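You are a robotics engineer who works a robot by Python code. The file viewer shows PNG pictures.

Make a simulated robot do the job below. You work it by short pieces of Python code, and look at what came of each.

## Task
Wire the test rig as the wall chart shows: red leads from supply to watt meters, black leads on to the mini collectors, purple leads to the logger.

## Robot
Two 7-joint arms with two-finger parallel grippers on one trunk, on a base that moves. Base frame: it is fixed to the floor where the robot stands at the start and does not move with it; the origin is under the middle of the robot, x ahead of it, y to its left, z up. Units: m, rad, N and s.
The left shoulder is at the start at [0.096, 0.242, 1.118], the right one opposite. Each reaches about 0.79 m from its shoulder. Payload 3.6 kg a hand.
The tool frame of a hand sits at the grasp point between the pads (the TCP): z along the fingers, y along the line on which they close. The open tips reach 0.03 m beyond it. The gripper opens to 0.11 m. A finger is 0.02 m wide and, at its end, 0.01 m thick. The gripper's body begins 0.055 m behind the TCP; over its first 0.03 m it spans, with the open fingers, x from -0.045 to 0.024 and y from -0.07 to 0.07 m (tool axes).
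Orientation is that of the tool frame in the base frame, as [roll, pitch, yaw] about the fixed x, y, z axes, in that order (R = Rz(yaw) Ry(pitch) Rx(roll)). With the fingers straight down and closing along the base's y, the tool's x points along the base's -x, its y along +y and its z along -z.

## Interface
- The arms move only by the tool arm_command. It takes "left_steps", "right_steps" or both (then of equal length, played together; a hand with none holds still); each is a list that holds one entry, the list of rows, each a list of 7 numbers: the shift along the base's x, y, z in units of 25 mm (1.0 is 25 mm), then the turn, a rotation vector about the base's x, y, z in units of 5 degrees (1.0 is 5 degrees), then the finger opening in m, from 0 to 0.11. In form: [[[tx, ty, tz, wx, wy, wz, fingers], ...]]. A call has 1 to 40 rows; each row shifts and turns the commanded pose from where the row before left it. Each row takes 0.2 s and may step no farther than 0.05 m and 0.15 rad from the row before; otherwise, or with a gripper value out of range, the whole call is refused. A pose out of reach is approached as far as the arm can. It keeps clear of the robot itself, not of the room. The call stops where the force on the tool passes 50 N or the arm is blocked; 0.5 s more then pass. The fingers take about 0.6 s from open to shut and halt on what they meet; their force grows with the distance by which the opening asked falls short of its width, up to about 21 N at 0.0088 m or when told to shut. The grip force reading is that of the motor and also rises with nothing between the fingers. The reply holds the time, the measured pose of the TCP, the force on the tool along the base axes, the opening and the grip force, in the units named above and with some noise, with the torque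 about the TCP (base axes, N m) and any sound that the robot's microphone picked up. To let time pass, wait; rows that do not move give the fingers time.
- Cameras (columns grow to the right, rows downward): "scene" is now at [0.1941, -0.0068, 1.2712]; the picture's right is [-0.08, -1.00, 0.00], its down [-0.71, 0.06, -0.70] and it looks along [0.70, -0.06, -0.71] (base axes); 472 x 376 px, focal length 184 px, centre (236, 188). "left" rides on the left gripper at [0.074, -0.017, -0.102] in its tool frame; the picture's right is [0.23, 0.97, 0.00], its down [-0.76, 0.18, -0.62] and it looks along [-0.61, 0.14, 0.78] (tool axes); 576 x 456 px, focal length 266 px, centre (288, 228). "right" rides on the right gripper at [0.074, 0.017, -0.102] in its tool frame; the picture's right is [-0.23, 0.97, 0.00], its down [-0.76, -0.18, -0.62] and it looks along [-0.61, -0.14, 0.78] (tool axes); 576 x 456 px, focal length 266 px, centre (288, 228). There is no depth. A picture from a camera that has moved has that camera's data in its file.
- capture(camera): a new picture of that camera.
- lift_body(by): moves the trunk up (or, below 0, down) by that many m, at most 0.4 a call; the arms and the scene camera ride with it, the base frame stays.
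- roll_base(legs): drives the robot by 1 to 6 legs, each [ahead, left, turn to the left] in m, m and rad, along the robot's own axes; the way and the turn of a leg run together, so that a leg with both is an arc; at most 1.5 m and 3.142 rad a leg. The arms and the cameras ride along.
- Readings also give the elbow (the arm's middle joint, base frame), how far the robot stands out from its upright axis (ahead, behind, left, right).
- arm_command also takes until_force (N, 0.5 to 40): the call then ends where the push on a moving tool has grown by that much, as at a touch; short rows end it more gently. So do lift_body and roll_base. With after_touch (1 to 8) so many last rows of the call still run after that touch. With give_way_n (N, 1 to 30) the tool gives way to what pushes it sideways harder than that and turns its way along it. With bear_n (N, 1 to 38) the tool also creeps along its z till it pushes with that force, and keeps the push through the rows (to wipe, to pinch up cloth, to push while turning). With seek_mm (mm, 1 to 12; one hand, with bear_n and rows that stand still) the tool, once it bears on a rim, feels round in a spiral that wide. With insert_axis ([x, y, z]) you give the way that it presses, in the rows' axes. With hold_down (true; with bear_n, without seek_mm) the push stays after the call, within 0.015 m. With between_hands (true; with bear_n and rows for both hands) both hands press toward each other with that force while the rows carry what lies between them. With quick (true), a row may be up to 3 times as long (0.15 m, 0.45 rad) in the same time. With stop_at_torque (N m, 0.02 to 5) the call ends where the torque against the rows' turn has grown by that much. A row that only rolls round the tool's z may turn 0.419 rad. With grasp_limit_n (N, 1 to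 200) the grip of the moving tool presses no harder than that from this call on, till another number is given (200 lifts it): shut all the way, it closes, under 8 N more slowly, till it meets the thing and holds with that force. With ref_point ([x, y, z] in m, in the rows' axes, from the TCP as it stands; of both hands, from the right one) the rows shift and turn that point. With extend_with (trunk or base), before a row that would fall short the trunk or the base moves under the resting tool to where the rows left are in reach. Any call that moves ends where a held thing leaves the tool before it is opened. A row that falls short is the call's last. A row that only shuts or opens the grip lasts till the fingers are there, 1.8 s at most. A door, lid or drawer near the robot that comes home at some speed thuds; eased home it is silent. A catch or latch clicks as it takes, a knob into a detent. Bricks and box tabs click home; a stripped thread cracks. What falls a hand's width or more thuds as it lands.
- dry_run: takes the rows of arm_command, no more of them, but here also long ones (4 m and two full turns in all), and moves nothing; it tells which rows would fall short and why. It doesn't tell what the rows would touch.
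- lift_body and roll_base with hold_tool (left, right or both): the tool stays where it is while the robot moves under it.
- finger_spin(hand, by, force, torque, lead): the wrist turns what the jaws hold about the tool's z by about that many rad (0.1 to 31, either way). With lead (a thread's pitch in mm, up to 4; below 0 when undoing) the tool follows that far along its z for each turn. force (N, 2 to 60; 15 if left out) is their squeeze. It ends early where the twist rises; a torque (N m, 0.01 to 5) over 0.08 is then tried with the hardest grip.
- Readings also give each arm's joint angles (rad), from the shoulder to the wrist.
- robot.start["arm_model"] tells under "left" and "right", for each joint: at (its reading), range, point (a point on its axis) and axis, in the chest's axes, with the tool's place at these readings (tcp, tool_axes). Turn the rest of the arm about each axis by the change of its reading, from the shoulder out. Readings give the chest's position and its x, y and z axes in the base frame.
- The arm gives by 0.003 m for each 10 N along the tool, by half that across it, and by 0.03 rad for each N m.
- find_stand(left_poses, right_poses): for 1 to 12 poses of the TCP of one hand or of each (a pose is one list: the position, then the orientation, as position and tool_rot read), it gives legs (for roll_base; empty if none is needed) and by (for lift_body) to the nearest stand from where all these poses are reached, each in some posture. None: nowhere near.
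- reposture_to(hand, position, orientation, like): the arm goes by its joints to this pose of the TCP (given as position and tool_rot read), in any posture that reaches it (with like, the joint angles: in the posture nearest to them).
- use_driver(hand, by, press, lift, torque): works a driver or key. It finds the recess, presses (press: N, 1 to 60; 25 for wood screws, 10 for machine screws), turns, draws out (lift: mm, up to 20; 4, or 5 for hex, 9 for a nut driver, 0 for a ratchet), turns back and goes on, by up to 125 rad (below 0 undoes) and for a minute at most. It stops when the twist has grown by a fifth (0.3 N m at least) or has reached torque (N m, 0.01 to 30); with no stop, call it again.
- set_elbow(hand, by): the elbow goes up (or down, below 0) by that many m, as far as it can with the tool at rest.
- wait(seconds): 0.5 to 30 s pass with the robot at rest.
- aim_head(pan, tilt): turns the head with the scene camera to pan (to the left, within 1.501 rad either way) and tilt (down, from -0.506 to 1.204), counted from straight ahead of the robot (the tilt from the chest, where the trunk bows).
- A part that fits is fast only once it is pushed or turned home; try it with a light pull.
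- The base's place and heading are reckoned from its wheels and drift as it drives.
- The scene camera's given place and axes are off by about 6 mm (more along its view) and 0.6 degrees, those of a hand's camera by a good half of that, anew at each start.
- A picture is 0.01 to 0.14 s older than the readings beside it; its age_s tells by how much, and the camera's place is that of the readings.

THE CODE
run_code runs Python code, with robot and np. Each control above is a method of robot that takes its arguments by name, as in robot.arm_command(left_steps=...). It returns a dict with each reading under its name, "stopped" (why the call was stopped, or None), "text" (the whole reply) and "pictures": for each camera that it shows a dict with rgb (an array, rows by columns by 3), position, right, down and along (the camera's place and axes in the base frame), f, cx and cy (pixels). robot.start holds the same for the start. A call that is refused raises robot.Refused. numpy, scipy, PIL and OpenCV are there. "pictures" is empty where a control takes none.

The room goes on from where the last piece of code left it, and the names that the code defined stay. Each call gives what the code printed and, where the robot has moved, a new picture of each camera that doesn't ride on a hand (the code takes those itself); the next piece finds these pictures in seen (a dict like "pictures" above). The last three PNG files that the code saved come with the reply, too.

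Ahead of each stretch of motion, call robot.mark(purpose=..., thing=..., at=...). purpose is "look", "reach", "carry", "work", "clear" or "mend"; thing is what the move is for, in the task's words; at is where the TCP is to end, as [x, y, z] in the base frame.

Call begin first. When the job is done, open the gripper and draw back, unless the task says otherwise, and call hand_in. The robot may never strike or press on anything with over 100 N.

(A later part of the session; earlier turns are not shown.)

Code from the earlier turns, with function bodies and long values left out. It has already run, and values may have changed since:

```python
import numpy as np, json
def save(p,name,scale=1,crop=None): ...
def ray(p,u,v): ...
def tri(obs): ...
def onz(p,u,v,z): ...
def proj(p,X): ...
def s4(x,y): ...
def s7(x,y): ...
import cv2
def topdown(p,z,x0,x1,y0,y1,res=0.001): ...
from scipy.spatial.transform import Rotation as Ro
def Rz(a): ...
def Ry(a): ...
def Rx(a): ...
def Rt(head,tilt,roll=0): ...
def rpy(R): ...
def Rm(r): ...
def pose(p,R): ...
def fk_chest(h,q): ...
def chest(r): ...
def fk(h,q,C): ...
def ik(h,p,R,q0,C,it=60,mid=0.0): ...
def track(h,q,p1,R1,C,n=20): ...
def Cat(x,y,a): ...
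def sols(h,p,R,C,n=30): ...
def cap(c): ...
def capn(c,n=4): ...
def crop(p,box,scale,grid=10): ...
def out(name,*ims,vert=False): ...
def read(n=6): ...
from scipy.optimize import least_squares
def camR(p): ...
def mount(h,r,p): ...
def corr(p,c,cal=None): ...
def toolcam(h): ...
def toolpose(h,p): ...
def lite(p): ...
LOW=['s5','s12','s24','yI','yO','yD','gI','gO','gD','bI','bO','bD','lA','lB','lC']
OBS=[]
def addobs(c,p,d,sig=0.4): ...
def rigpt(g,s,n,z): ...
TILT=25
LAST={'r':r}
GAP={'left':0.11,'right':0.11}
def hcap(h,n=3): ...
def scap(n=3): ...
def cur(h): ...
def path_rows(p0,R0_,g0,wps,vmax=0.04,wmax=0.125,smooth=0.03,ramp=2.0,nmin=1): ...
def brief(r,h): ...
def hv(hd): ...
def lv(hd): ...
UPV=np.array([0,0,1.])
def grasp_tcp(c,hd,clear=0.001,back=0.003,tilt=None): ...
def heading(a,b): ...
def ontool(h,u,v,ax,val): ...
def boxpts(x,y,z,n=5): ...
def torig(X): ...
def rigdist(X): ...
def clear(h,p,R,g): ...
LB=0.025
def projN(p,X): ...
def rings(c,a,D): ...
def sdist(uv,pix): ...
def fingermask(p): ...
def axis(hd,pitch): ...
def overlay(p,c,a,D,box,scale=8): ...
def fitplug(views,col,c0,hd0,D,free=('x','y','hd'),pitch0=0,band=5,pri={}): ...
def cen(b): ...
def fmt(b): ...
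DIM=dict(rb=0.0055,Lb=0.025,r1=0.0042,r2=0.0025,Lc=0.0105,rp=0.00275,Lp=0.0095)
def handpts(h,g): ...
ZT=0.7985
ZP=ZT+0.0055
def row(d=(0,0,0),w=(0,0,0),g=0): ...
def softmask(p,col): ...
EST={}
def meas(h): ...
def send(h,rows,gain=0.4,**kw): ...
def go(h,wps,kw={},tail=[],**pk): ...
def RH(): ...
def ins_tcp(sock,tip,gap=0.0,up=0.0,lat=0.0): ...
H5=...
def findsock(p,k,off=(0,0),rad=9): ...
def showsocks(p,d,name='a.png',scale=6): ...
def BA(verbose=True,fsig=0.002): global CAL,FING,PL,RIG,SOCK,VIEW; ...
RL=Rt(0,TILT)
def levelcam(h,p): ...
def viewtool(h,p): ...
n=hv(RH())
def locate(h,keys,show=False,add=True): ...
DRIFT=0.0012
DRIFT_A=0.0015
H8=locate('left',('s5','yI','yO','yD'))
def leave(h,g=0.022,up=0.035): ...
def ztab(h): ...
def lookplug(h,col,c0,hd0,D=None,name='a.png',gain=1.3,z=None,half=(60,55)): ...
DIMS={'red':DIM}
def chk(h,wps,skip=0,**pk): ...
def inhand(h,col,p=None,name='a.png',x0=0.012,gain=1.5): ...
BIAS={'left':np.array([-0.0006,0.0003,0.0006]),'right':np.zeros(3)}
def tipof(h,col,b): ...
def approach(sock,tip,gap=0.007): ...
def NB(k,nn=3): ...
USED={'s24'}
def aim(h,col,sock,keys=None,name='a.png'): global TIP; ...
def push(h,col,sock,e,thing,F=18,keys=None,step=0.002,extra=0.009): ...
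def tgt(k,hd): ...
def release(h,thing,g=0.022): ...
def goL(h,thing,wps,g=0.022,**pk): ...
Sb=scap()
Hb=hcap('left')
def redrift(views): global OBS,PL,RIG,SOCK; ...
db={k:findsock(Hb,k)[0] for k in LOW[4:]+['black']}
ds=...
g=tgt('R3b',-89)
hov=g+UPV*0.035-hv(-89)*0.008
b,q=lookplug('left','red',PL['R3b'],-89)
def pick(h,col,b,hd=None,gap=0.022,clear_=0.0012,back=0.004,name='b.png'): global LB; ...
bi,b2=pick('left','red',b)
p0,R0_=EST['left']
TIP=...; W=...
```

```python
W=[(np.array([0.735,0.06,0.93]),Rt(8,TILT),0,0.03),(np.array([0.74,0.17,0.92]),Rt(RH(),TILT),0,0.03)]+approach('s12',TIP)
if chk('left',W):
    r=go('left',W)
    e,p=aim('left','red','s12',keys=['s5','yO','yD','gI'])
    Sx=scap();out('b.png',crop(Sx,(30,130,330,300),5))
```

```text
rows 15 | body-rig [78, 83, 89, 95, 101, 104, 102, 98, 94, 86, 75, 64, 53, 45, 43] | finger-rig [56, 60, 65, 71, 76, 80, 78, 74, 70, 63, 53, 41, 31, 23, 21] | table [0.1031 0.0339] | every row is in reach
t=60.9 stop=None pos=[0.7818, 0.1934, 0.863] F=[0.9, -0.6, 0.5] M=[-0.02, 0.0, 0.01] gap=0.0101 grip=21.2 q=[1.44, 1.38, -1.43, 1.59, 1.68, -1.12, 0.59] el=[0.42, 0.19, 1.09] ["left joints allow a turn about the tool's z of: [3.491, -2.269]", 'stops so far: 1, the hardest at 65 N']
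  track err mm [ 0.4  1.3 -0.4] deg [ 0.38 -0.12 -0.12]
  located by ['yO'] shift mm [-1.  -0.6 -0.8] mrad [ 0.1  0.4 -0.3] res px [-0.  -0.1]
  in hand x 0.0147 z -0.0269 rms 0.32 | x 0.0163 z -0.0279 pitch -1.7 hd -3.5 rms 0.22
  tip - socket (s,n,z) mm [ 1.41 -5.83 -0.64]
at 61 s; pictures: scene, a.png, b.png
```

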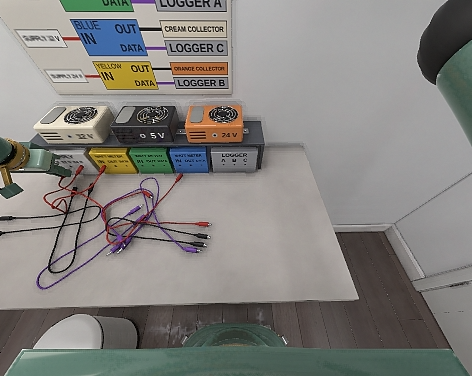

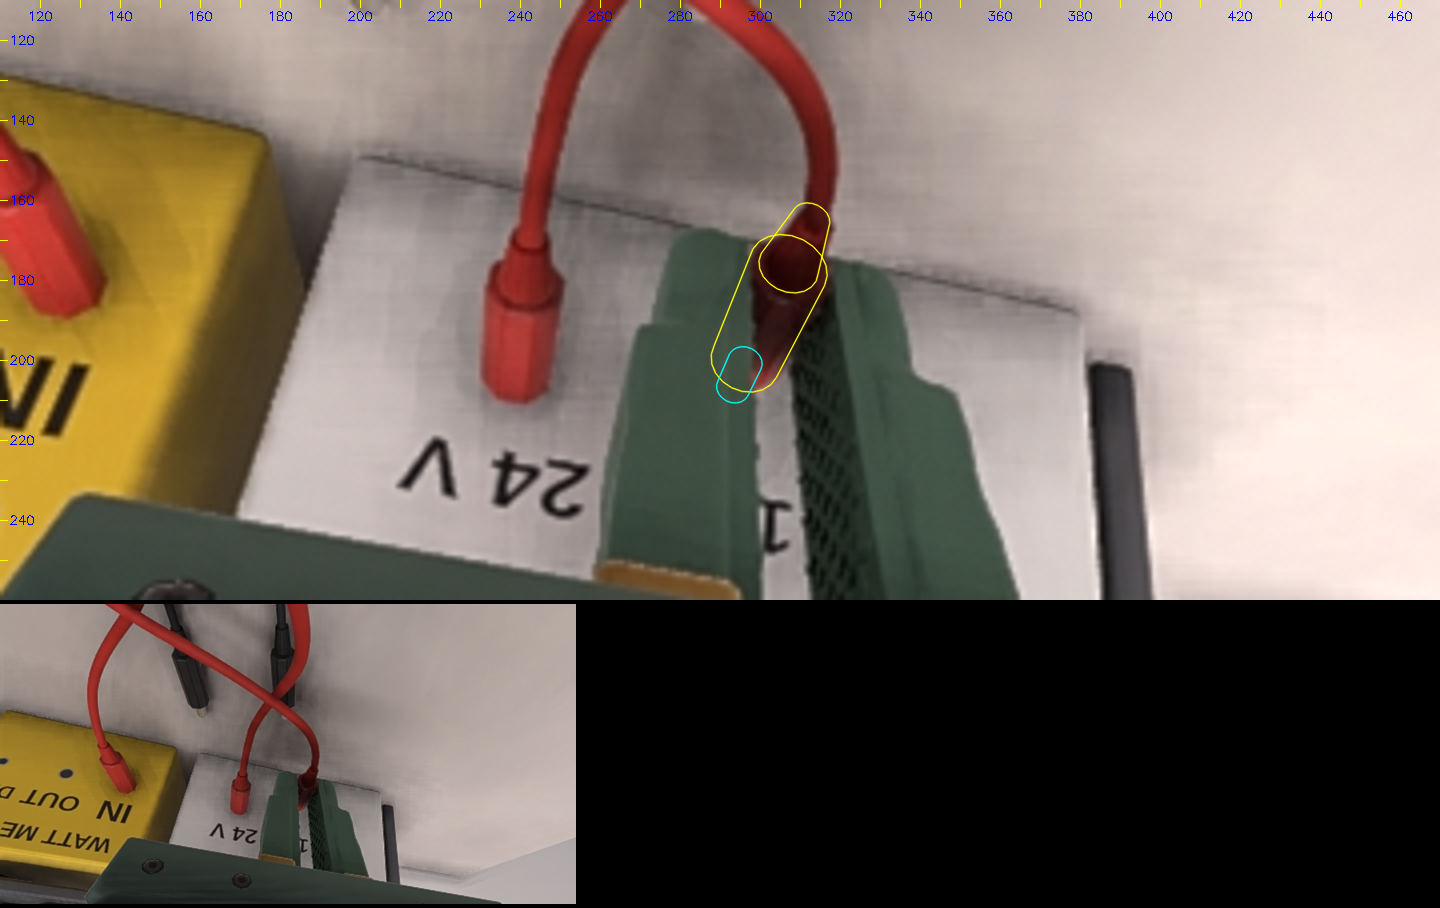

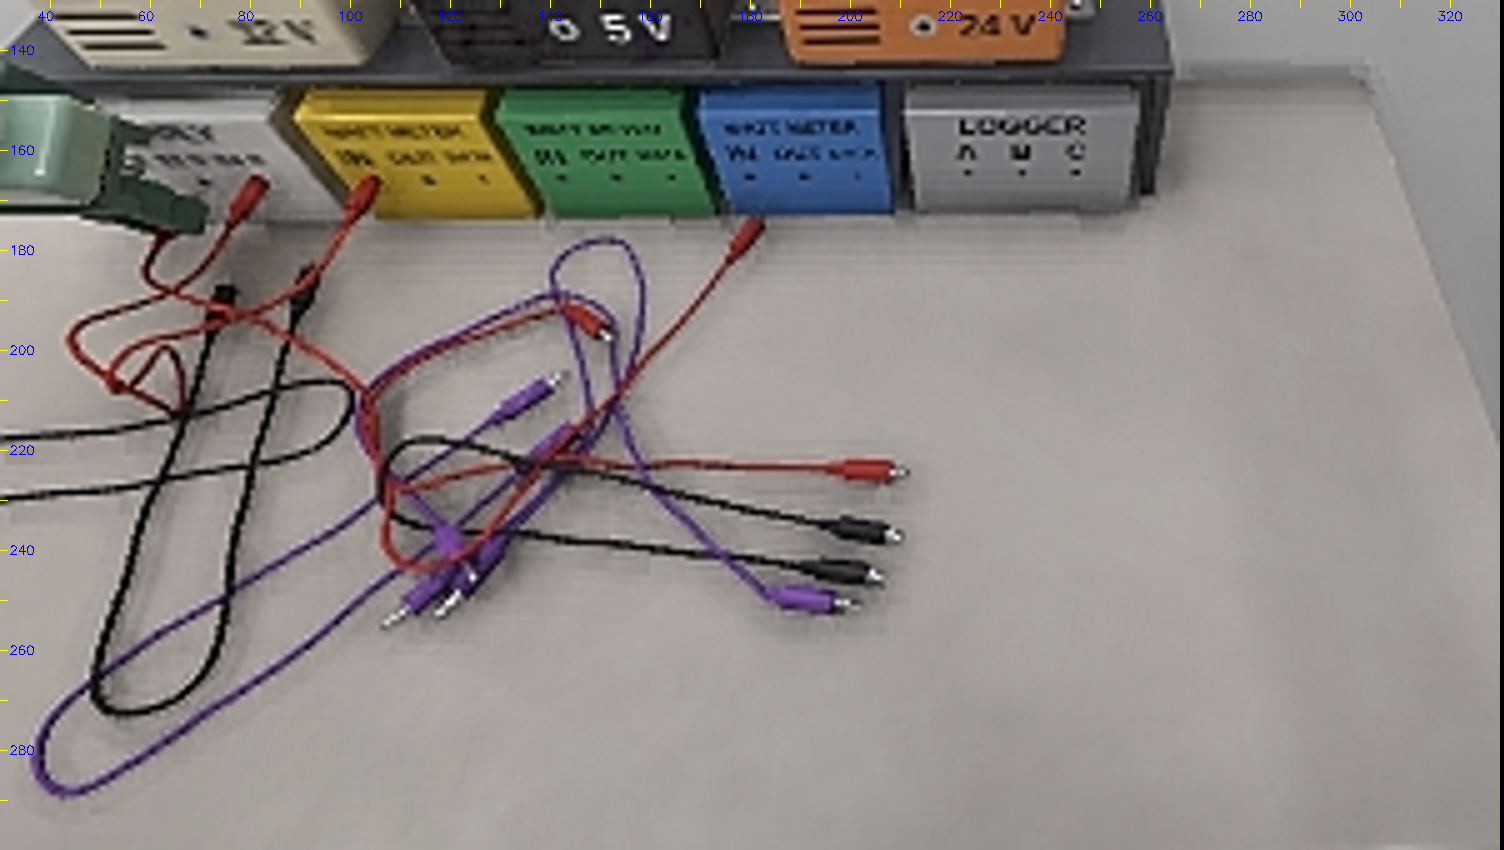

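```python
SEAT={'s24':'red','yI':'red'}
def seatpt(k): return SOCK[k]-hv(RH())*DIMS[SEAT[k]]['Lb']/2
def locate(h,keys,show=False,seats=()):
    p=hcap(h);d={};X={};sg={}
    for k in keys:
        f=findsock(p,k)
        if f is not None and f[1]>12: d[k]=f[0];X[k]=SOCK[k];sg[k]=0.3
    for k in seats:
        b=fitplug([p],SEAT[k],seatpt(k),RH(),DIMS[SEAT[k]],free=('y','z'))
        if b['rms']<0.25: d[k]=proj(p,cen(b));X[k]=seatpt(k);sg[k]=0.6
    raw=p['raw'];Rc=camR(raw)
    def cam(v):
        q=dict(raw);q['position']=raw['position']+v[:3];q['right'],q['down'],q['along']=(Ro.from_rotvec(v[3:]).as_matrix()@Rc).T;return q
    def res(v):
        q=corr(cam(v),h);return np.concatenate([(proj(q,X[k])-d[k])/sg[k] for k in d]+[v/np.array([DRIFT]*2+[0.001,0.0015,0.0015,DRIFT_A])])
    so=least_squares(res,np.zeros(6),x_scale=0.001,loss='soft_l1',f_scale=2);v=so.x
    print('  located by',list(d),'shift mm',np.round(v[:3]*1000,1),'mrad',np.round(v[3:]*1000,1),'res px',np.round(so.fun[:-6]*np.repeat([sg[k] for k in d],2),1))
    p['vp'],p['vR']=toolpose(h,cam(v));p['d']=d;p['v']=v
    return p
def aim(h,col,sock,keys=None,name='a.png',seats=()):
    global TIP
    p=locate(h,NB(sock) if keys is None else keys,seats=seats);b,b2=inhand(h,col,p,name=None);TIP=tipof(h,col,b)
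    tipw=p['vp']+p['vR']@(RL.T@TIP);e=torig(tipw)-torig(SOCK[sock]);print('  tip - socket (s,n,z) mm',np.round(e*1000,2))
    Hl=levelcam(h,p);im=np.clip(p['rgb'],0,255).astype(np.uint8)[:300].copy();im=cv2.resize(im,None,fx=1.6,fy=1.6,interpolation=cv2.INTER_CUBIC)
    for k,uv in p['d'].items():
        cv2.drawMarker(im,tuple(np.round(np.array(uv)*1.6-0.5).astype(int).tolist()),(0,255,255),cv2.MARKER_CROSS,8,1)
    box=(280,148,330,222);Hb_=dict(Hl,rgb=255*(Hl['rgb']/160)**0.7)
    out(name,im,overlay(Hb_,cen(b),axis(0,0),DIMS[col],box,7),crop(Hb_,box,7))
    return e,p
def push(h,col,sock,e,thing,F=18,keys=None,step=0.002,extra=0.009,seats=()):
    n=hv(RH());l=lv(RH());D=DIMS[col];cor=-l*e[0]-UPV*e[2]
    robot.mark(purpose="work",thing=thing,at=(EST[h][0]+cor+n*(D['Lp']-e[1])).tolist())
    lead=min(0.002,max(0,(-e[1]-0.004)/2))
    rows=[row(cor*0.6+n*lead),row(cor*0.4+n*lead)]
    tot=-e[1]-2*lead+D['Lp']+extra;k=int(np.ceil(tot/step));rows+=[row(n*tot/k) for _ in range(k)]
    r=send(h,rows,until_force=F)
    e2,p=aim(h,col,sock,keys,seats=seats)
    if 'snap' in r['text']: USED.add(sock);SEAT[sock]=col
    return r,e2,p
e,p=aim('left','red','s12',keys=['yO'],seats=['s24','yI'])
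```

```text
located by ['yO', 's24', 'yI'] shift mm [-1.  -0.8 -0.9] mrad [-0.   0.4 -0.2] res px [ 0.   0.1  0.1 -0.  -0.3 -0.4]
  in hand x 0.0147 z -0.0269 rms 0.33 | x 0.0156 z -0.0275 pitch -3.2 hd -2.7 rms 0.23
  tip - socket (s,n,z) mm [ 1.27 -5.88 -0.71]
at 61 s; pictures: a.png
```

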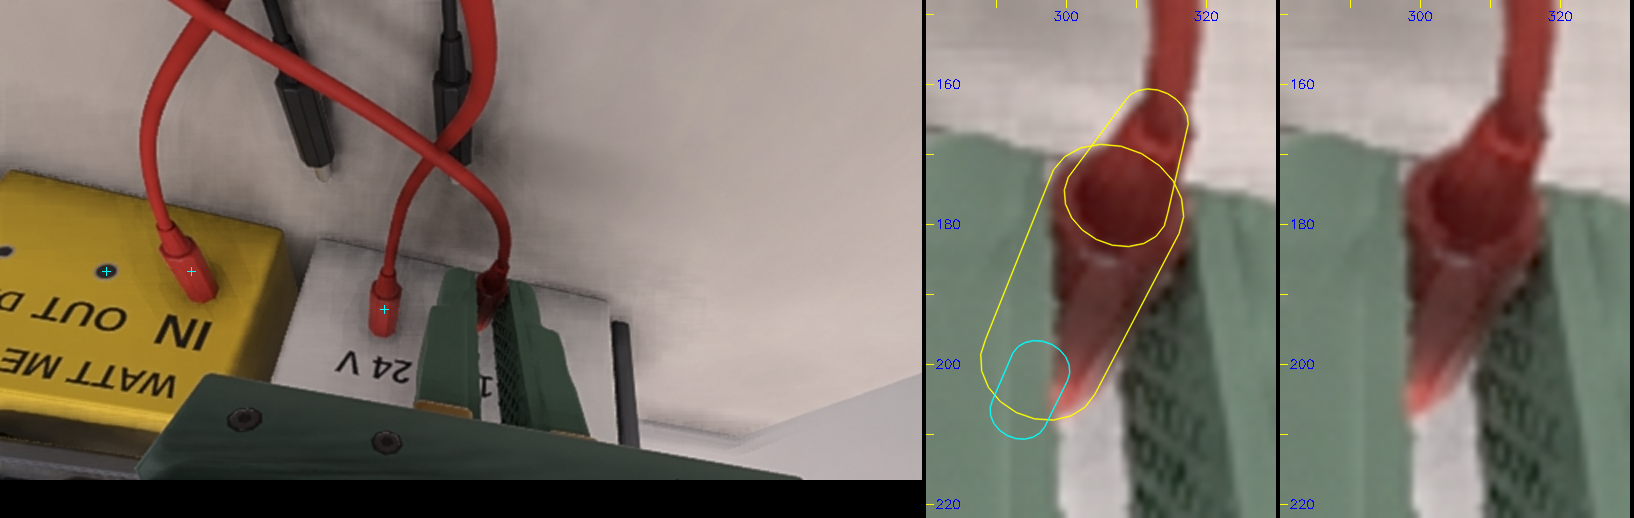

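```python
from scipy import ndimage as ndi
def fingerhulls(h,gap):
    c=corr(toolcam(h),h);g=gap/2+0.0005;Hs=[]
    for s in (1,-1):
        Hs.append(projN(c,boxpts((-0.0098,0.0098),(s*g,s*(g+0.0105)),(0.003,0.0302),2)))
        Hs.append(projN(c,boxpts((-0.0098,0.0098),(s*g,s*(g+0.016)),(-0.05,0.005),2)))
    return Hs
def edgefit(p,c0,hd0,D,free,pitch0=0,hulls=(),pri={},ch=1,mincon=28,stages=((3.5,6),(2,3.5),(1.5,2.5),(1.5,2.5)),dbg=None):
    names=list(free);base=dict(x=c0[0],y=c0[1],z=c0[2],hd=hd0,pitch=pitch0,**D);ref=dict(base)
    sc=np.array([1. if n in('hd','pitch') else 0.001 for n in names])
    G=np.asarray(p['rgb'],float)[...,ch]
    def get(x):
        b=dict(base);b.update({n:base[n]+v for n,v in zip(names,x*sc)});return b
    def sd(b,pix,tail=False):
        rg=rings(cen(b),axis(b['hd'],b['pitch']),b);d=np.minimum(sdist(projN(p,rg['body']),pix),sdist(projN(p,rg['cone']),pix))
        return (d,sdist(projN(p,rg['tail']),pix),sdist(projN(p,rg['pin']),pix)) if tail else d
    uv=proj(p,c0);x0,x1,y0,y1=max(0,int(uv[0])-70),min(G.shape[1],int(uv[0])+70),max(0,int(uv[1])-70),min(G.shape[0],int(uv[1])+70)
    U,V=np.meshgrid(np.arange(x0,x1),np.arange(y0,y1));pix=np.c_[U.ravel(),V.ravel()]+0.5;W_=G[y0:y1,x0:x1]
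    fd=np.min([sdist(hh,pix) for hh in hulls],0) if len(hulls) else np.full(len(pix),99.)
    free_=(fd>1.0).reshape(W_.shape)
    for blur,bd in stages:
        k_=int(bd)*2+3
        Ws=cv2.GaussianBlur(W_,(0,0),0.7)
        hi=ndi.percentile_filter(np.where(free_,Ws,0),85,size=k_);lo=ndi.percentile_filter(np.where(free_,Ws,255),12,size=k_)
        m=np.clip((hi-W_)/np.maximum(hi-lo,1),0,1).ravel()
        d,dt,dp=sd(base,pix,True)
        k=(np.abs(d)<bd)&free_.ravel()&((hi-lo).ravel()>mincon)&((dt>3)|(d<-2))
        if k.sum()<10: break
        px,mm=pix[k],m[k]
        def res(x):
            b=get(x);return np.concatenate([np.clip(0.5-sd(b,px)/blur,0,1)-mm,[(b[n]-ref[n])/s for n,s in pri.items()]])
        so=least_squares(res,np.zeros(len(names)),loss='soft_l1',f_scale=0.3);base=get(so.x);base['rms']=float(np.sqrt(np.mean(so.fun**2)));base['n']=int(k.sum())
    base.setdefault('rms',9.);base.setdefault('n',0)
    return base
Hb=dict(Hb,**corr(Hb['raw'],'left'));ims=[]
for k,hd in (('R2a',78),('R2b',72)):
    b=fitplug([Hb],'red',np.r_[PL[k][:2],ZP],hd,DIM)
    b=edgefit(Hb,cen(b),b['hd'],DIM,('x','y','hd','rb','Lb','r1','r2'));print(fmt(b))
    uv=proj(Hb,cen(b));ims.append(overlay(Hb,cen(b),axis(b['hd'],0),b,(uv[0]-42,uv[1]-22,uv[0]+36,uv[1]+22),10))
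out('a.png',*ims)
ims=[]
for nm,pp in (('H5',H5),('H8',H8),('now',p)):
    Hl=levelcam('left',pp);hl=fingerhulls('left',0.0102)
    b=edgefit(Hl,[0.0135,0,-0.028],0,DIM,('x','z'),hulls=hl);b2=edgefit(Hl,cen(b),0,DIM,('x','z','pitch'),hulls=hl);print(nm,{k:round(v,4) for k,v in b.items() if k in('x','z','rms','n')},{k:round(v,4) for k,v in b2.items() if k in('x','z','pitch','rms','n')})
    ims.append(overlay(dict(Hl,rgb=255*(Hl['rgb']/160)**0.7),cen(b2),axis(0,b2['pitch']),DIM,(280,148,330,222),9))
out('b.png',*ims)
```

```text
{'x': 0.7671, 'y': -0.2064, 'z': 0.804, 'hd': 78.8955, 'pitch': 0.0, 'rb': 0.0058, 'Lb': 0.0254, 'r1': 0.0041, 'r2': 0.0026, 'Lc': 0.0105, 'rp': 0.0027, 'Lp': 0.0095, 'rms': 0.19, 'n': 542.0}
{'x': 0.8046, 'y': -0.216, 'z': 0.804, 'hd': 71.4771, 'pitch': 0.0, 'rb': 0.0057, 'Lb': 0.0255, 'r1': 0.0042, 'r2': 0.003, 'Lc': 0.0105, 'rp': 0.0027, 'Lp': 0.0095, 'rms': 0.2084, 'n': 470.0}
H5 {'x': np.float64(0.0123), 'z': np.float64(-0.0287), 'rms': 0.1354, 'n': 169} {'x': np.float64(0.0123), 'z': np.float64(-0.0287), 'pitch': np.float64(-0.2492), 'rms': 0.1361, 'n': 164}
H8 {'x': np.float64(0.0122), 'z': np.float64(-0.0289), 'rms': 0.146, 'n': 134} {'x': np.float64(0.0122), 'z': np.float64(-0.0289), 'pitch': np.float64(-0.6509), 'rms': 0.1431, 'n': 130}
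now {'x': np.float64(0.0155), 'z': np.float64(-0.0271), 'rms': 0.2864, 'n': 93} {'x': np.float64(0.0151), 'z': np.float64(-0.0271), 'pitch': np.float64(-3.5555), 'rms': 0.1969, 'n': 88}
at 61 s; pictures: a.png, b.png
```

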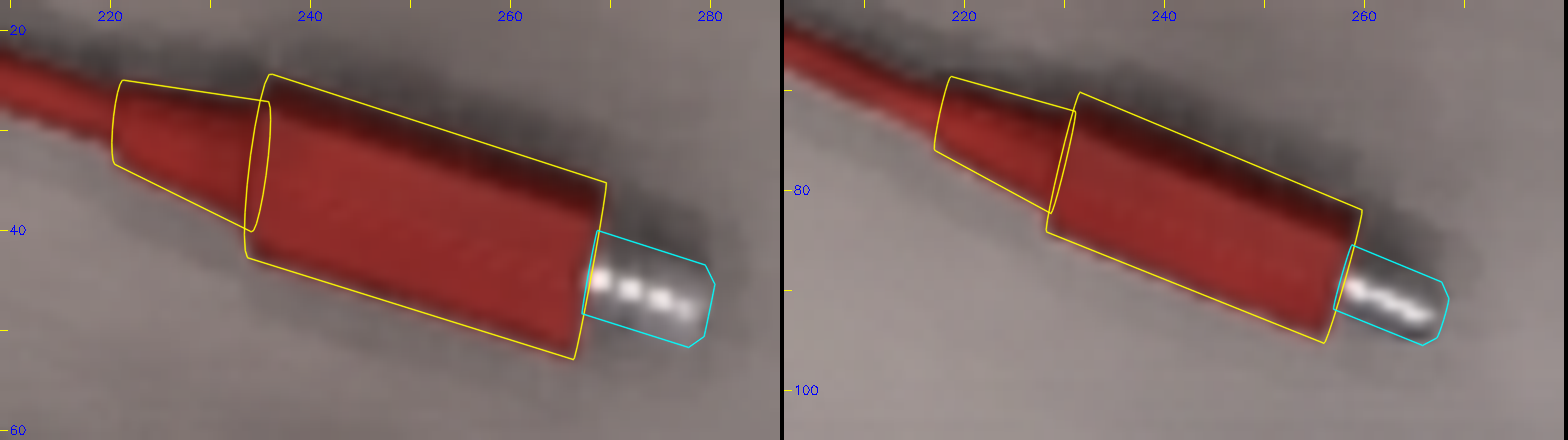

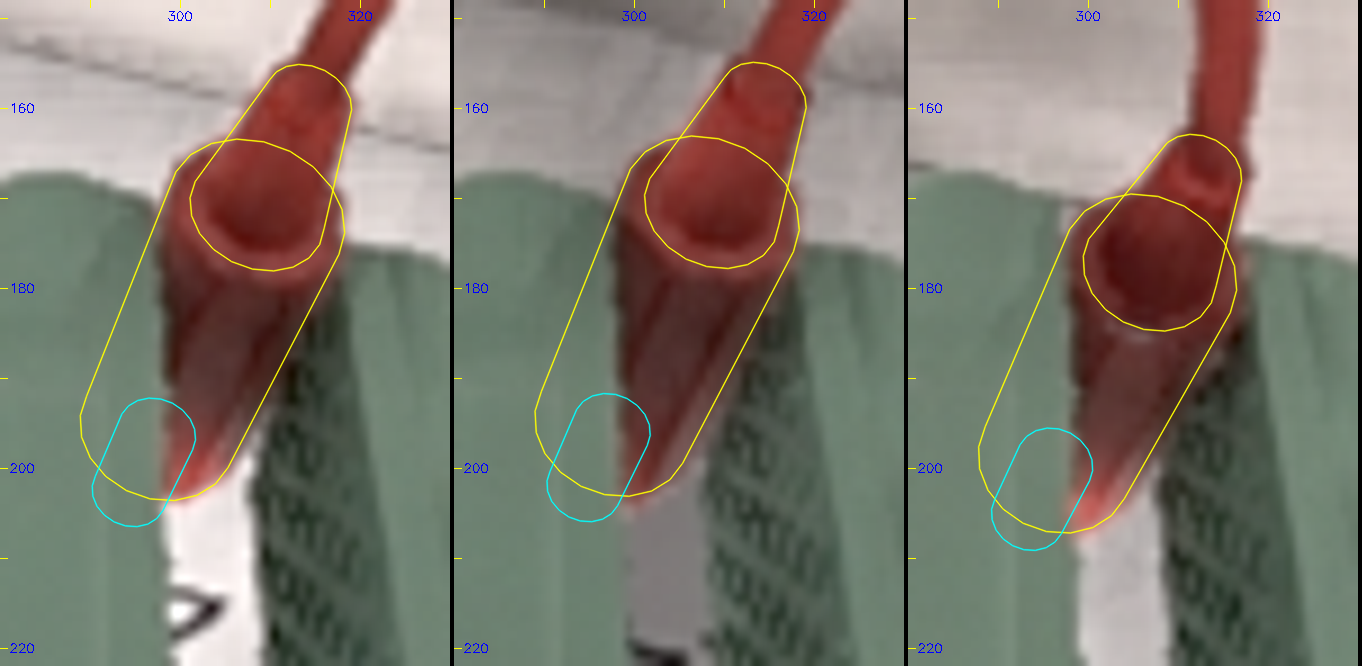

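```python
BIAS['left']=np.array([0.0004,0.0004,0.0002])
HELD={}
def inhand(h,col,p=None,name='a.png',x0=0.0135):
    p=p or hcap(h);Hl=levelcam(h,p);D=DIMS[col];gap=LAST['r'][h+'_finger_gap'];hl=fingerhulls(h,gap)
    best=None
    for dx,dz in ((0,0),(-0.003,-0.001),(0.003,0.001)):
        b=edgefit(Hl,[x0+dx,0,-0.0329+D['rb']+dz],0,D,('x','z','pitch'),hulls=hl,pri={'pitch':8,'z':0.004})
        if b['n']>30 and (best is None or b['rms']<best['rms']): best=b
    b=best
    if b is None: print('  no in-hand fit');return None
    print('  in hand x %.4f z %.4f pitch %.1f rms %.2f n %d'%(b['x'],b['z'],b['pitch'],b['rms'],b['n']))
    box=(280,145,330,222);Hb_=dict(Hl,rgb=255*(Hl['rgb']/160)**0.7)
    b['im']=[overlay(Hb_,cen(b),axis(0,b['pitch']),D,box,7),crop(Hb_,box,7)]
    if name: out(name,*b['im'])
    return b
def tipof(h,col,b):
    D=DIMS[col];return cen(b)+axis(0,b['pitch'])*(D['Lb']/2+D['Lp'])+BIAS[h]
def aim(h,col,sock,keys=None,name='a.png',seats=(),b=None):
    global TIP
    p=locate(h,NB(sock) if keys is None else keys,seats=seats);bb=inhand(h,col,p,name=None);b=b or bb;HELD[h]=b;TIP=tipof(h,col,b)
    tipw=p['vp']+p['vR']@(RL.T@TIP);e=torig(tipw)-torig(SOCK[sock]);aw=p['vR']@RL.T@axis(0,b['pitch'])
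    p['pitch']=float(np.degrees(np.arcsin(aw[2])));p['yaw']=heading([0,0],aw)-RH()
    print('  tip - socket (s,n,z) mm',np.round(e*1000,2),'pitch %.1f yaw %.1f'%(p['pitch'],p['yaw']))
    im=np.clip(p['rgb'],0,255).astype(np.uint8)[:300].copy();im=cv2.resize(im,None,fx=1.6,fy=1.6,interpolation=cv2.INTER_CUBIC)
    for k,uv in p['d'].items():
        cv2.drawMarker(im,tuple(np.round(np.array(uv)*1.6-0.5).astype(int).tolist()),(0,255,255),cv2.MARKER_CROSS,8,1)
    out(name,im,*(bb or b)['im'])
    return e,p
def push(h,col,sock,e,p,thing,F=18,keys=None,step=0.002,extra=0.009,seats=(),b=None):
    n=hv(RH());l=lv(RH());D=DIMS[col];cor=-l*e[0]-UPV*e[2];w=np.zeros(3)
    if abs(p['pitch'])>1.5:
        w=l*p['pitch'];arm=p['vR']@(RL.T@TIP);cor=cor+arm-Ro.from_rotvec(np.radians(w)).as_matrix()@arm
    robot.mark(purpose="work",thing=thing,at=(EST[h][0]+cor+n*(D['Lp']-e[1])).tolist())
    lead=min(0.002,max(0,(-e[1]-0.004)/2))
    rows=[row(cor*0.6+n*lead,w*0.6),row(cor*0.4+n*lead,w*0.4)]
    tot=-e[1]-2*lead+D['Lp']+extra;k=int(np.ceil(tot/step));rows+=[row(n*tot/k) for _ in range(k)]
    r=send(h,rows,until_force=F)
    e2,p=aim(h,col,sock,keys,seats=seats,b=b)
    if 'snap' in r['text']: USED.add(sock);SEAT[sock]=col
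    return r,e2,p
_b=brief
def brief(r,h):
    s='t=%.1f stop=%s pos=%s F=%s M=%s gap=%.4f grip=%.1f q=%s el=%s'%(r['clock'],(r['stopped'] or 'None')[:110],r[h+'_position'],r[h+'_wrist_force'],r[h+'_moment'],r[h+'_finger_gap'],r[h+'_finger_force'],np.round(r[h+'_joint angles'],2).tolist(),np.round(r[h+'_elbow'],2).tolist())
    known=('clock','left_','right_','trunk travel','robot x','stands out','chest ','head pan','stopped in','left joints allow','right joints allow','stops so far: 1,')
    ex=[l for l in r['text'].split('\n') if l and not l.startswith(known)]
    print(s,ex if ex else '')
e,p=aim('left','red','s12',keys=['yO'],seats=['s24','yI'])
r,e2,p=push('left','red','s12',e,p,"second red lead, plug into supply 12 V",keys=['yO','s5'],seats=['s24','yI'])
```

```text
located by ['yO', 's24', 'yI'] shift mm [-1.1 -0.8 -0.9] mrad [-0.   0.4 -0.2] res px [ 0.   0.1  0.  -0.  -0.3 -0.4]
  in hand x 0.0151 z -0.0271 pitch -3.7 rms 0.20 n 94
Traceback (most recent call last):
  File "code44", line 48, in <module>
    e,p=aim('left','red','s12',keys=['yO'],seats=['s24','yI'])
        ~~~^^^^^^^^^^^^^^^^^^^^^^^^^^^^^^^^^^^^^^^^^^^^^^^^^^^
  File "code44", line 23, in aim
    p['pitch']=float(np.degrees(np.arcsin(aw[2])));p['yaw']=heading([0,0],aw)-RH()
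                                                            ~~~~~~~^^^^^^^^^^
  File "code13", line 60, in heading
    def heading(a,b): d=np.array(b)-np.array(a);return float(np.degrees(np.arctan2(d[1],d[0])))
                        ~~~~~~~~~~~^~~~~~~~~~~~
ValueError: operands could not be broadcast together with shapes (3,) (2,)
at 61 s; pictures: none, as the robot has not moved
```

```python
def heading(a,b): d=np.array(b)[:2]-np.array(a)[:2];return float(np.degrees(np.arctan2(d[1],d[0])))
e,p=aim('left','red','s12',keys=['yO'],seats=['s24','yI'])
r,e2,p=push('left','red','s12',e,p,"second red lead, plug into supply 12 V",keys=['yO'],seats=['s24','yI'])
```

```text
located by ['yO', 's24', 'yI'] shift mm [-1.  -0.8 -0.9] mrad [-0.   0.4 -0.2] res px [ 0.   0.1  0.1 -0.  -0.3 -0.4]
  in hand x 0.0151 z -0.0271 pitch -3.6 rms 0.20 n 94
  tip - socket (s,n,z) mm [ 1.38 -5.04 -2.43] pitch -3.5 yaw -0.1
t=64.5 stop=None pos=[0.7946, 0.1935, 0.864] F=[-18.1, -1.1, 0.2] M=[-0.04, 0.36, 0.04] gap=0.0101 grip=20.9 q=[1.48, 1.34, -1.49, 1.55, 1.64, -1.05, 0.58] el=[0.43, 0.19, 1.09] ['heard: snap']
  track err mm [-9.3 -0.3  0. ] deg [0.3  0.99 0.18]
  located by ['yO', 's24', 'yI'] shift mm [ 1.  -0.2  0.4] mrad [-0.5 -0.4  0.6] res px [ 0.1  0.3  0.  -0.3 -0.5 -0.6]
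  in hand x 0.0150 z -0.0275 pitch -6.0 rms 0.14 n 78
  tip - socket (s,n,z) mm [ 0.38 10.17 -1.16] pitch -3.4 yaw 0.2
at 65 s; pictures: scene, a.png
```

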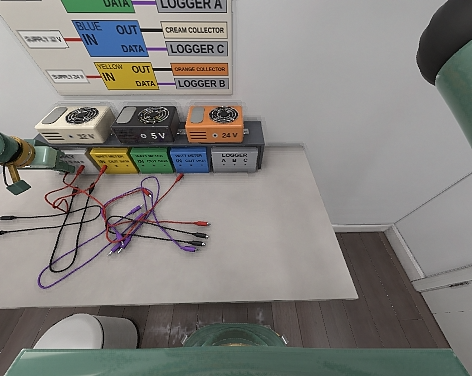

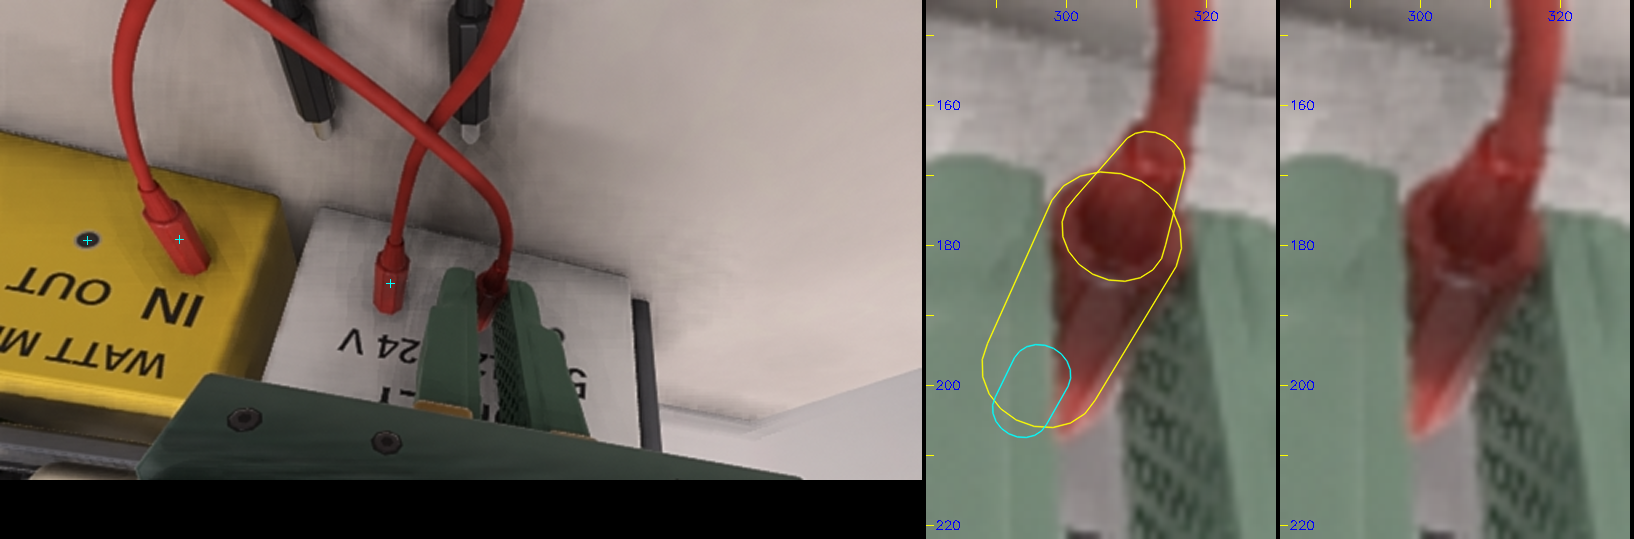

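```python
EST['left']=(EST['left'][0]+np.array([0.0093,0.0005,0]),EST['left'][1])
Sx=scap(6);out('a.png',crop(Sx,(85,165,220,265),11))
def sfit(p,col,uvc,uvfront,D=None):
    D=D or DIMS[col];z=ZT+D['rb'];c=onz(p,*uvc,z);hd=heading(c,onz(p,*uvfront,z))
    b=edgefit(p,c,hd,D,('x','y','hd'),pri={'x':0.005,'y':0.005,'hd':10},stages=((2,2.5),(1.5,2)),mincon=20)
    print('  scene fit',np.round(cen(b),4),'hd %.1f (%.1f) rms %.2f'%(b['hd'],hd,b['rms']),'rig',np.round(torig(cen(b))[:2],3));return b
bR2b=sfit(Sx,'red',(179.5,176.7),(182,174));bR2a=sfit(Sx,'red',(147.7,194.3),(151.5,197));bR3a=sfit(Sx,'red',(204.5,224.3),(210,224.4))
for h_ in (-25,-18,-12,-6): print(h_,clear('left',grasp_tcp(cen(bR2b),h_,back=0.004),Rt(h_,TILT),0.03))
```

```text
scene fit [ 0.8384 -0.1377  0.804 ] hd -22.1 (-22.6) rms 0.36 rig [-0.079 -0.02 ]
  scene fit [ 0.7621 -0.0606  0.804 ] hd -119.1 (-120.1) rms 0.47 rig [ 0.005 -0.088]
  scene fit [ 0.6786 -0.2464  0.804 ] hd -88.5 (-86.4) rms 0.24 rig [-0.171 -0.19 ]
-25 [ 0.0028 -0.0004  0.0701  0.001 ]
-18 [0.0099 0.0019 0.0701 0.001 ]
-12 [0.011  0.004  0.0701 0.001 ]
-6 [0.0129 0.0063 0.0701 0.001 ]
at 65 s; pictures: a.png
```

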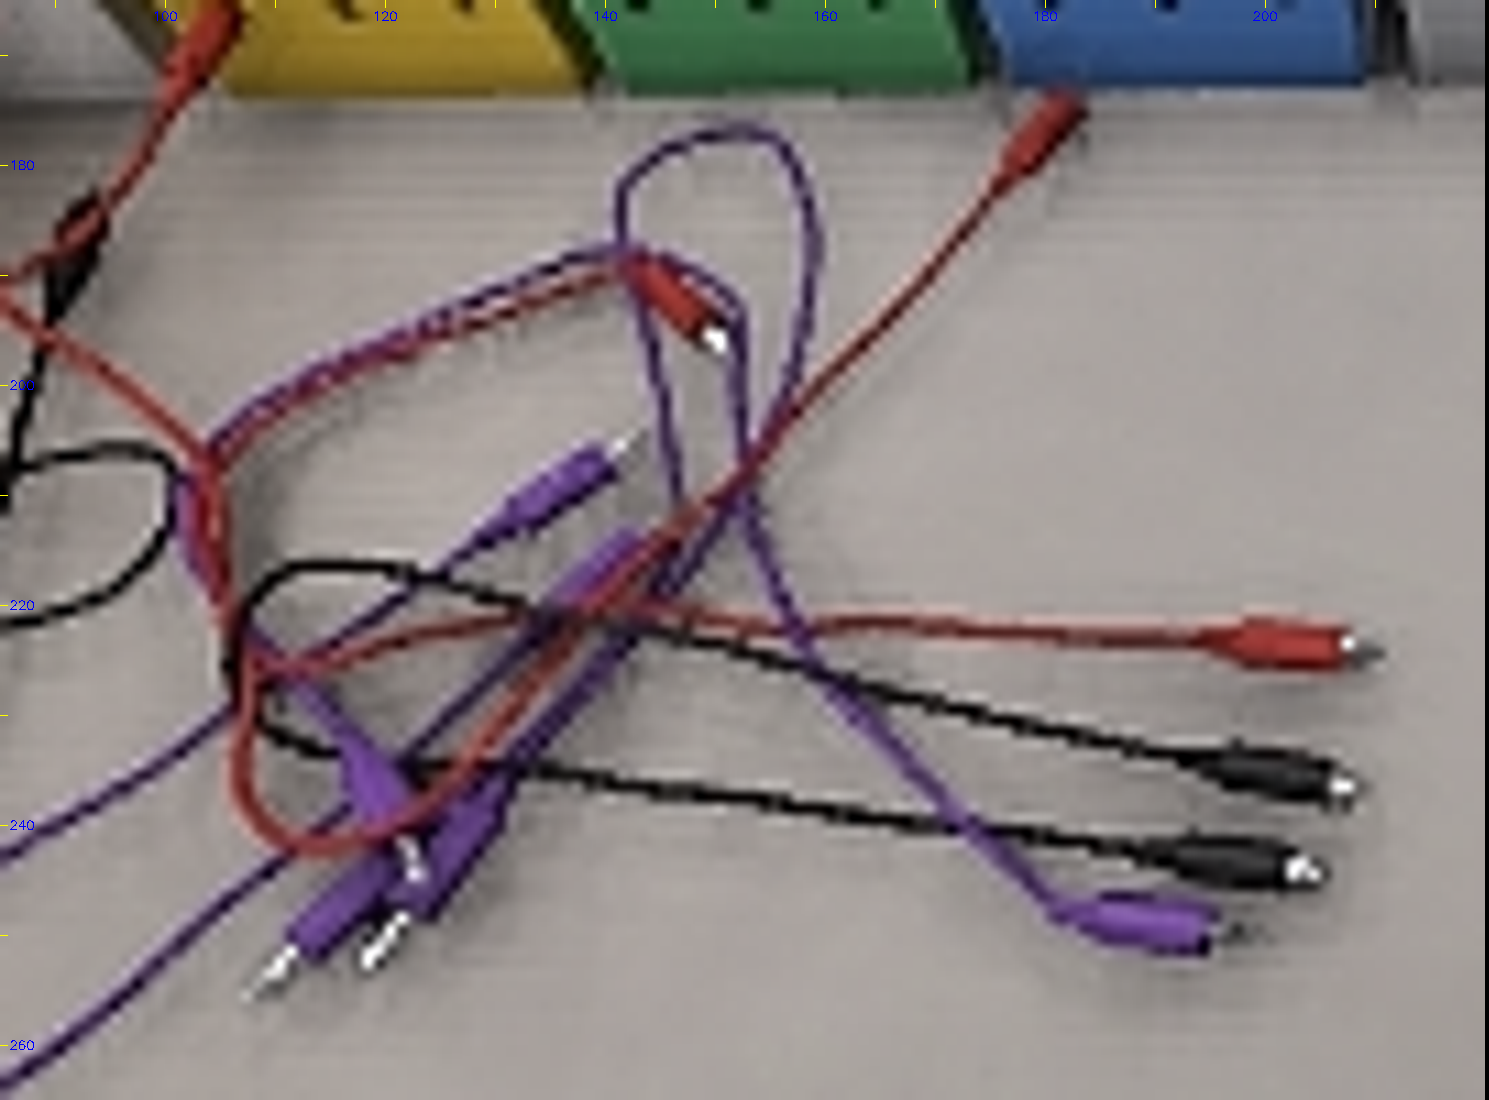

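```python
def goL(h,thing,wps,g=0.022,relax=0.0005,nxt=None,**pk):
    robot.mark(purpose="clear",thing=thing,at=[float(v) for v in wps[0][0]])
    n=hv(RH());pre=([row(-n*relax)] if relax>0.002 else [])+[row(-n*(0 if relax>0.002 else relax),g=g),row(g=g)]
    GAP[h]=g;p0,R0_=EST[h];rows=pre+path_rows(p0-n*relax,R0_,g,wps,**pk)
    if nxt: robot.mark(purpose="reach",thing=nxt[0],at=[float(v) for v in nxt[1]])
    return send(h,rows)
def goL(h,thing,wps,g=0.022,relax=0.0005,nxt=None,**pk):
    robot.mark(purpose="clear",thing=thing,at=[float(v) for v in wps[0][0]])
    n=hv(RH());pre=([row(-n*relax)] if relax>0.002 else [])+[row(-n*(0 if relax>0.002 else relax),g=g),row(g=g)]
    r=send(h,pre)
    if r['stopped']: return r
    if nxt: robot.mark(purpose="reach",thing=nxt[0],at=[float(v) for v in nxt[1]])
    return go(h,wps,**pk)
hd=-12;g=grasp_tcp(cen(bR2b),hd,back=0.005);hov=g+UPV*0.035-hv(RH())*0.018
p0,R0_=EST['left'];p1=p0-n*0.009
W=[(p1+UPV*0.035-n*0.02,Rt(RH(),TILT),0.022,0.025),(np.array([0.765,0.13,0.935]),Rt(3,TILT),0.026),(np.array([0.785,-0.1,0.91]),Rt(hd,TILT),0.026),(hov,Rt(hd,TILT),0.026,0.025)]
EST['left']=(p1,R0_);GAP['left']=0.022;ok=chk('left',W,skip=1);EST['left']=(p0,R0_)
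if ok:
    r=goL('left',"second red lead, plug in supply 12 V",W,relax=0.009,nxt=("third red lead, first plug",g))
    b,q=lookplug('left','red',cen(bR2b),-22)
    pp=locate('left',['gO','gD','bI','bO','bD','lA'])
    print(torig(cen(b)))
    for h_ in (-18,-12,-6): print(h_,clear('left',grasp_tcp(cen(b),h_,back=0.005),Rt(h_,TILT),0.026))
```

```text
rows 14 | body-rig [35, 43, 52, 64, 70, 69, 67, 64, 62, 60, 55, 49, 44, 42] | finger-rig [10, 19, 30, 39, 46, 45, 44, 42, 42, 41, 37, 30, 25, 24] | table [0.1002 0.036 ] | every row is in reach
t=65.6 stop=None pos=[0.795, 0.1908, 0.8652] F=[0.2, 0.8, 0.3] M=[0.0, 0.01, -0.01] gap=0.0220 grip=0.0 q=[1.48, 1.36, -1.48, 1.58, 1.64, -1.03, 0.58] el=[0.42, 0.19, 1.09] 
  track err mm [-0.1 -2.3  1.9] deg [-0.48 -0.82 -0.06]
t=69.0 stop=None pos=[0.8065, -0.1349, 0.8661] F=[0.0, -0.9, -0.3] M=[0.01, -0.01, 0.03] gap=0.0253 grip=0.0 q=[1.55, 0.86, -1.54, 1.99, 1.43, -1.44, 1.34] el=[0.56, 0.12, 1.06] 
  track err mm [0.1 1.7 0.3] deg [-0.17 -0.6  -0.22]
  plug [ 0.8371 -0.1364  0.804 ] hd -19.6 rms 0.08
  located by ['gO', 'gD', 'bI', 'bD', 'lA'] shift mm [-0.5  0.4 -0.9] mrad [-1.5  0.2  1.9] res px [ 0.3 -0.2 -0.2 -0.  -0.1 -0.1 -0.1  0.1  0.2  0.3]
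[-0.0779 -0.0209  0.804 ]
-18 [0.0105 0.0047 0.0701 0.001 ]
-12 [0.0121 0.0067 0.0701 0.001 ]
-6 [0.0144 0.0089 0.0701 0.001 ]
at 69 s; pictures: scene, a.png
```

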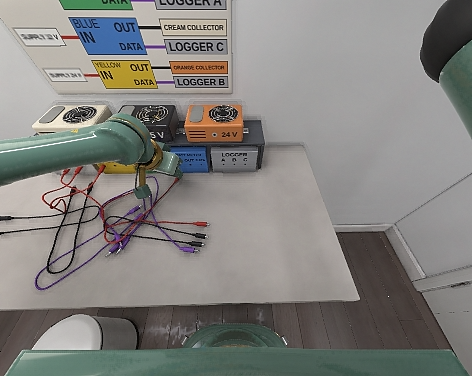

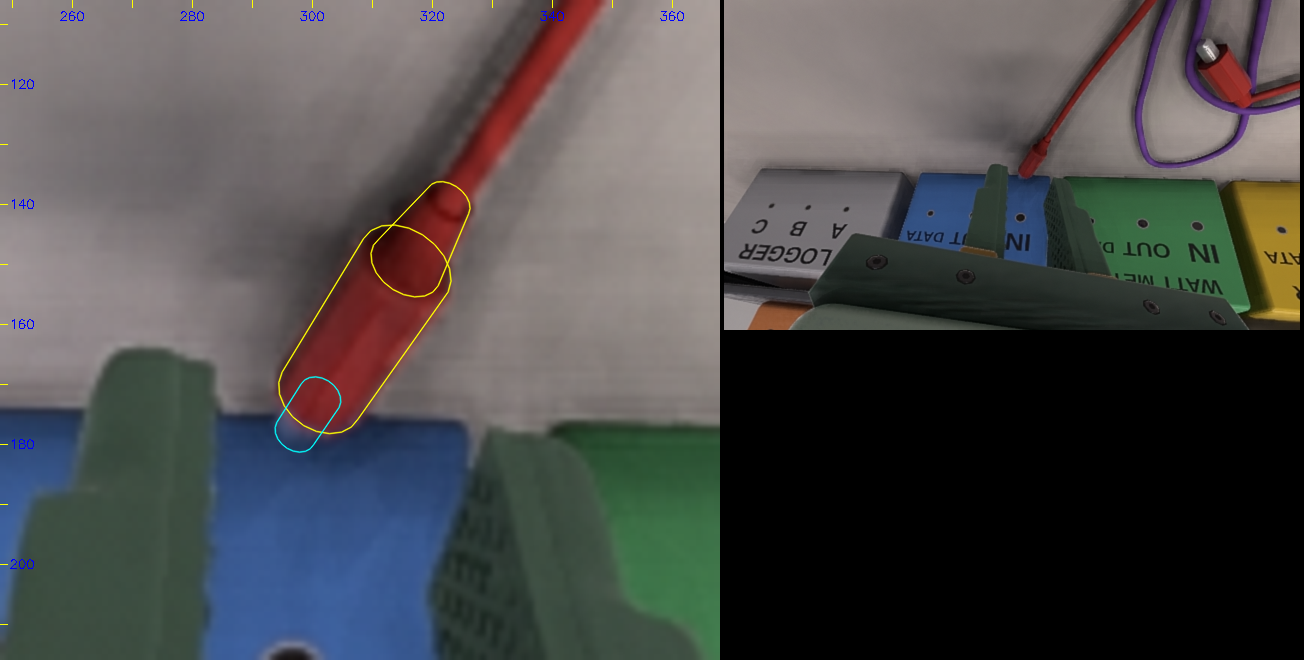

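```python
def pick(h,col,b,hd=None,gap=0.022,clear_=0.0015,back=0.004,name='b.png',dz=0.0):
    global LB
    hd=b['hd'] if hd is None else hd;LB=DIMS[col]['Lb']
    cc=cen(b)-hv(b['hd'])*0.005+hv(hd)*0.005
    g=grasp_tcp(cc,hd,clear=clear_+dz,back=back)
    r=go(h,[(g+UPV*0.012-hv(hd)*0.002,Rt(hd,TILT),gap,0.02),(g,Rt(hd,TILT),gap,0.01)],tail=[row(g=0.014),row(g=0),row(g=0)])
    return inhand(h,col,name=name)
def held(h,col): return abs(LAST['r'][h+'_finger_gap']-(2*DIMS[col]['rb']-0.0009))<0.0016 and not LAST['r']['stopped']
bi=pick('left','red',b,hd=-13,back=0.0045)
p0,R0_=EST['left']
if held('left','red'):
    TIP=np.array([0.0365,0.0004,-0.0272])
    W=[(p0+[-0.03,0.005,0.045],Rt(-12,TILT),0,0.025),(np.array([0.745,-0.04,0.95]),Rt(-3,TILT),0,0.035),(np.array([0.735,0.17,0.95]),Rt(RH(),TILT),0,0.035)]+approach('s5',TIP)
    if chk('left',W,skip=1):
        robot.mark(purpose="carry",thing="third red lead, plug to supply 5 V",at=ins_tcp(SOCK['s5'],TIP,-0.0095).tolist())
        r=go('left',W)
        e,p=aim('left','red','s5',keys=['yO'],seats=['s12','s24','yI'])
        Sx=scap();out('c.png',crop(Sx,(20,150,230,290),7))
```

```text
t=71.1 stop=None pos=[0.8238, -0.1325, 0.8324] F=[-0.8, -0.8, 0.8] M=[-0.02, 0.0, -0.03] gap=0.0100 grip=21.0 q=[1.48, 0.81, -1.54, 1.87, 1.36, -1.35, 1.24] el=[0.56, 0.11, 1.04] 
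  track err mm [0.8 0.2 0.5] deg [-0.24 -0.18 -0.15]
  no in-hand fit
rows 19 | body-rig [18, 33, 50, 63, 76, 93, 105, 109, 108, 107, 106, 105, 100, 87, 75, 65, 54, 46, 44] | finger-rig [11, 21, 34, 46, 57, 72, 83, 86, 84, 83, 82, 80, 75, 63, 53, 43, 32, 24, 22] | table [0.073  0.0041] | every row is in reach
t=75.5 stop=None pos=[0.7779, 0.2259, 0.8647] F=[-0.3, -1.2, -0.5] M=[0.01, 0.01, -0.03] gap=0.0099 grip=21.3 q=[1.52, 1.39, -1.52, 1.48, 1.77, -1.08, 0.44] el=[0.42, 0.19, 1.1] 
  track err mm [ 0.4 -0.8 -0. ] deg [-0.22 -0.17 -0.  ]
  located by ['yO', 's12', 's24', 'yI'] shift mm [-0.   0.8 -0.1] mrad [-0.1 -0.   0.5] res px [ 0.1  0.1  0.2 -0.1 -0.   0.  -0.2 -0.5]
  in hand x 0.0121 z -0.0277 pitch -0.6 rms 0.16 n 138
  tip - socket (s,n,z) mm [-0.42 -8.48 -0.78] pitch -0.5 yaw 0.0
at 75 s; pictures: scene, a.png, c.png
```

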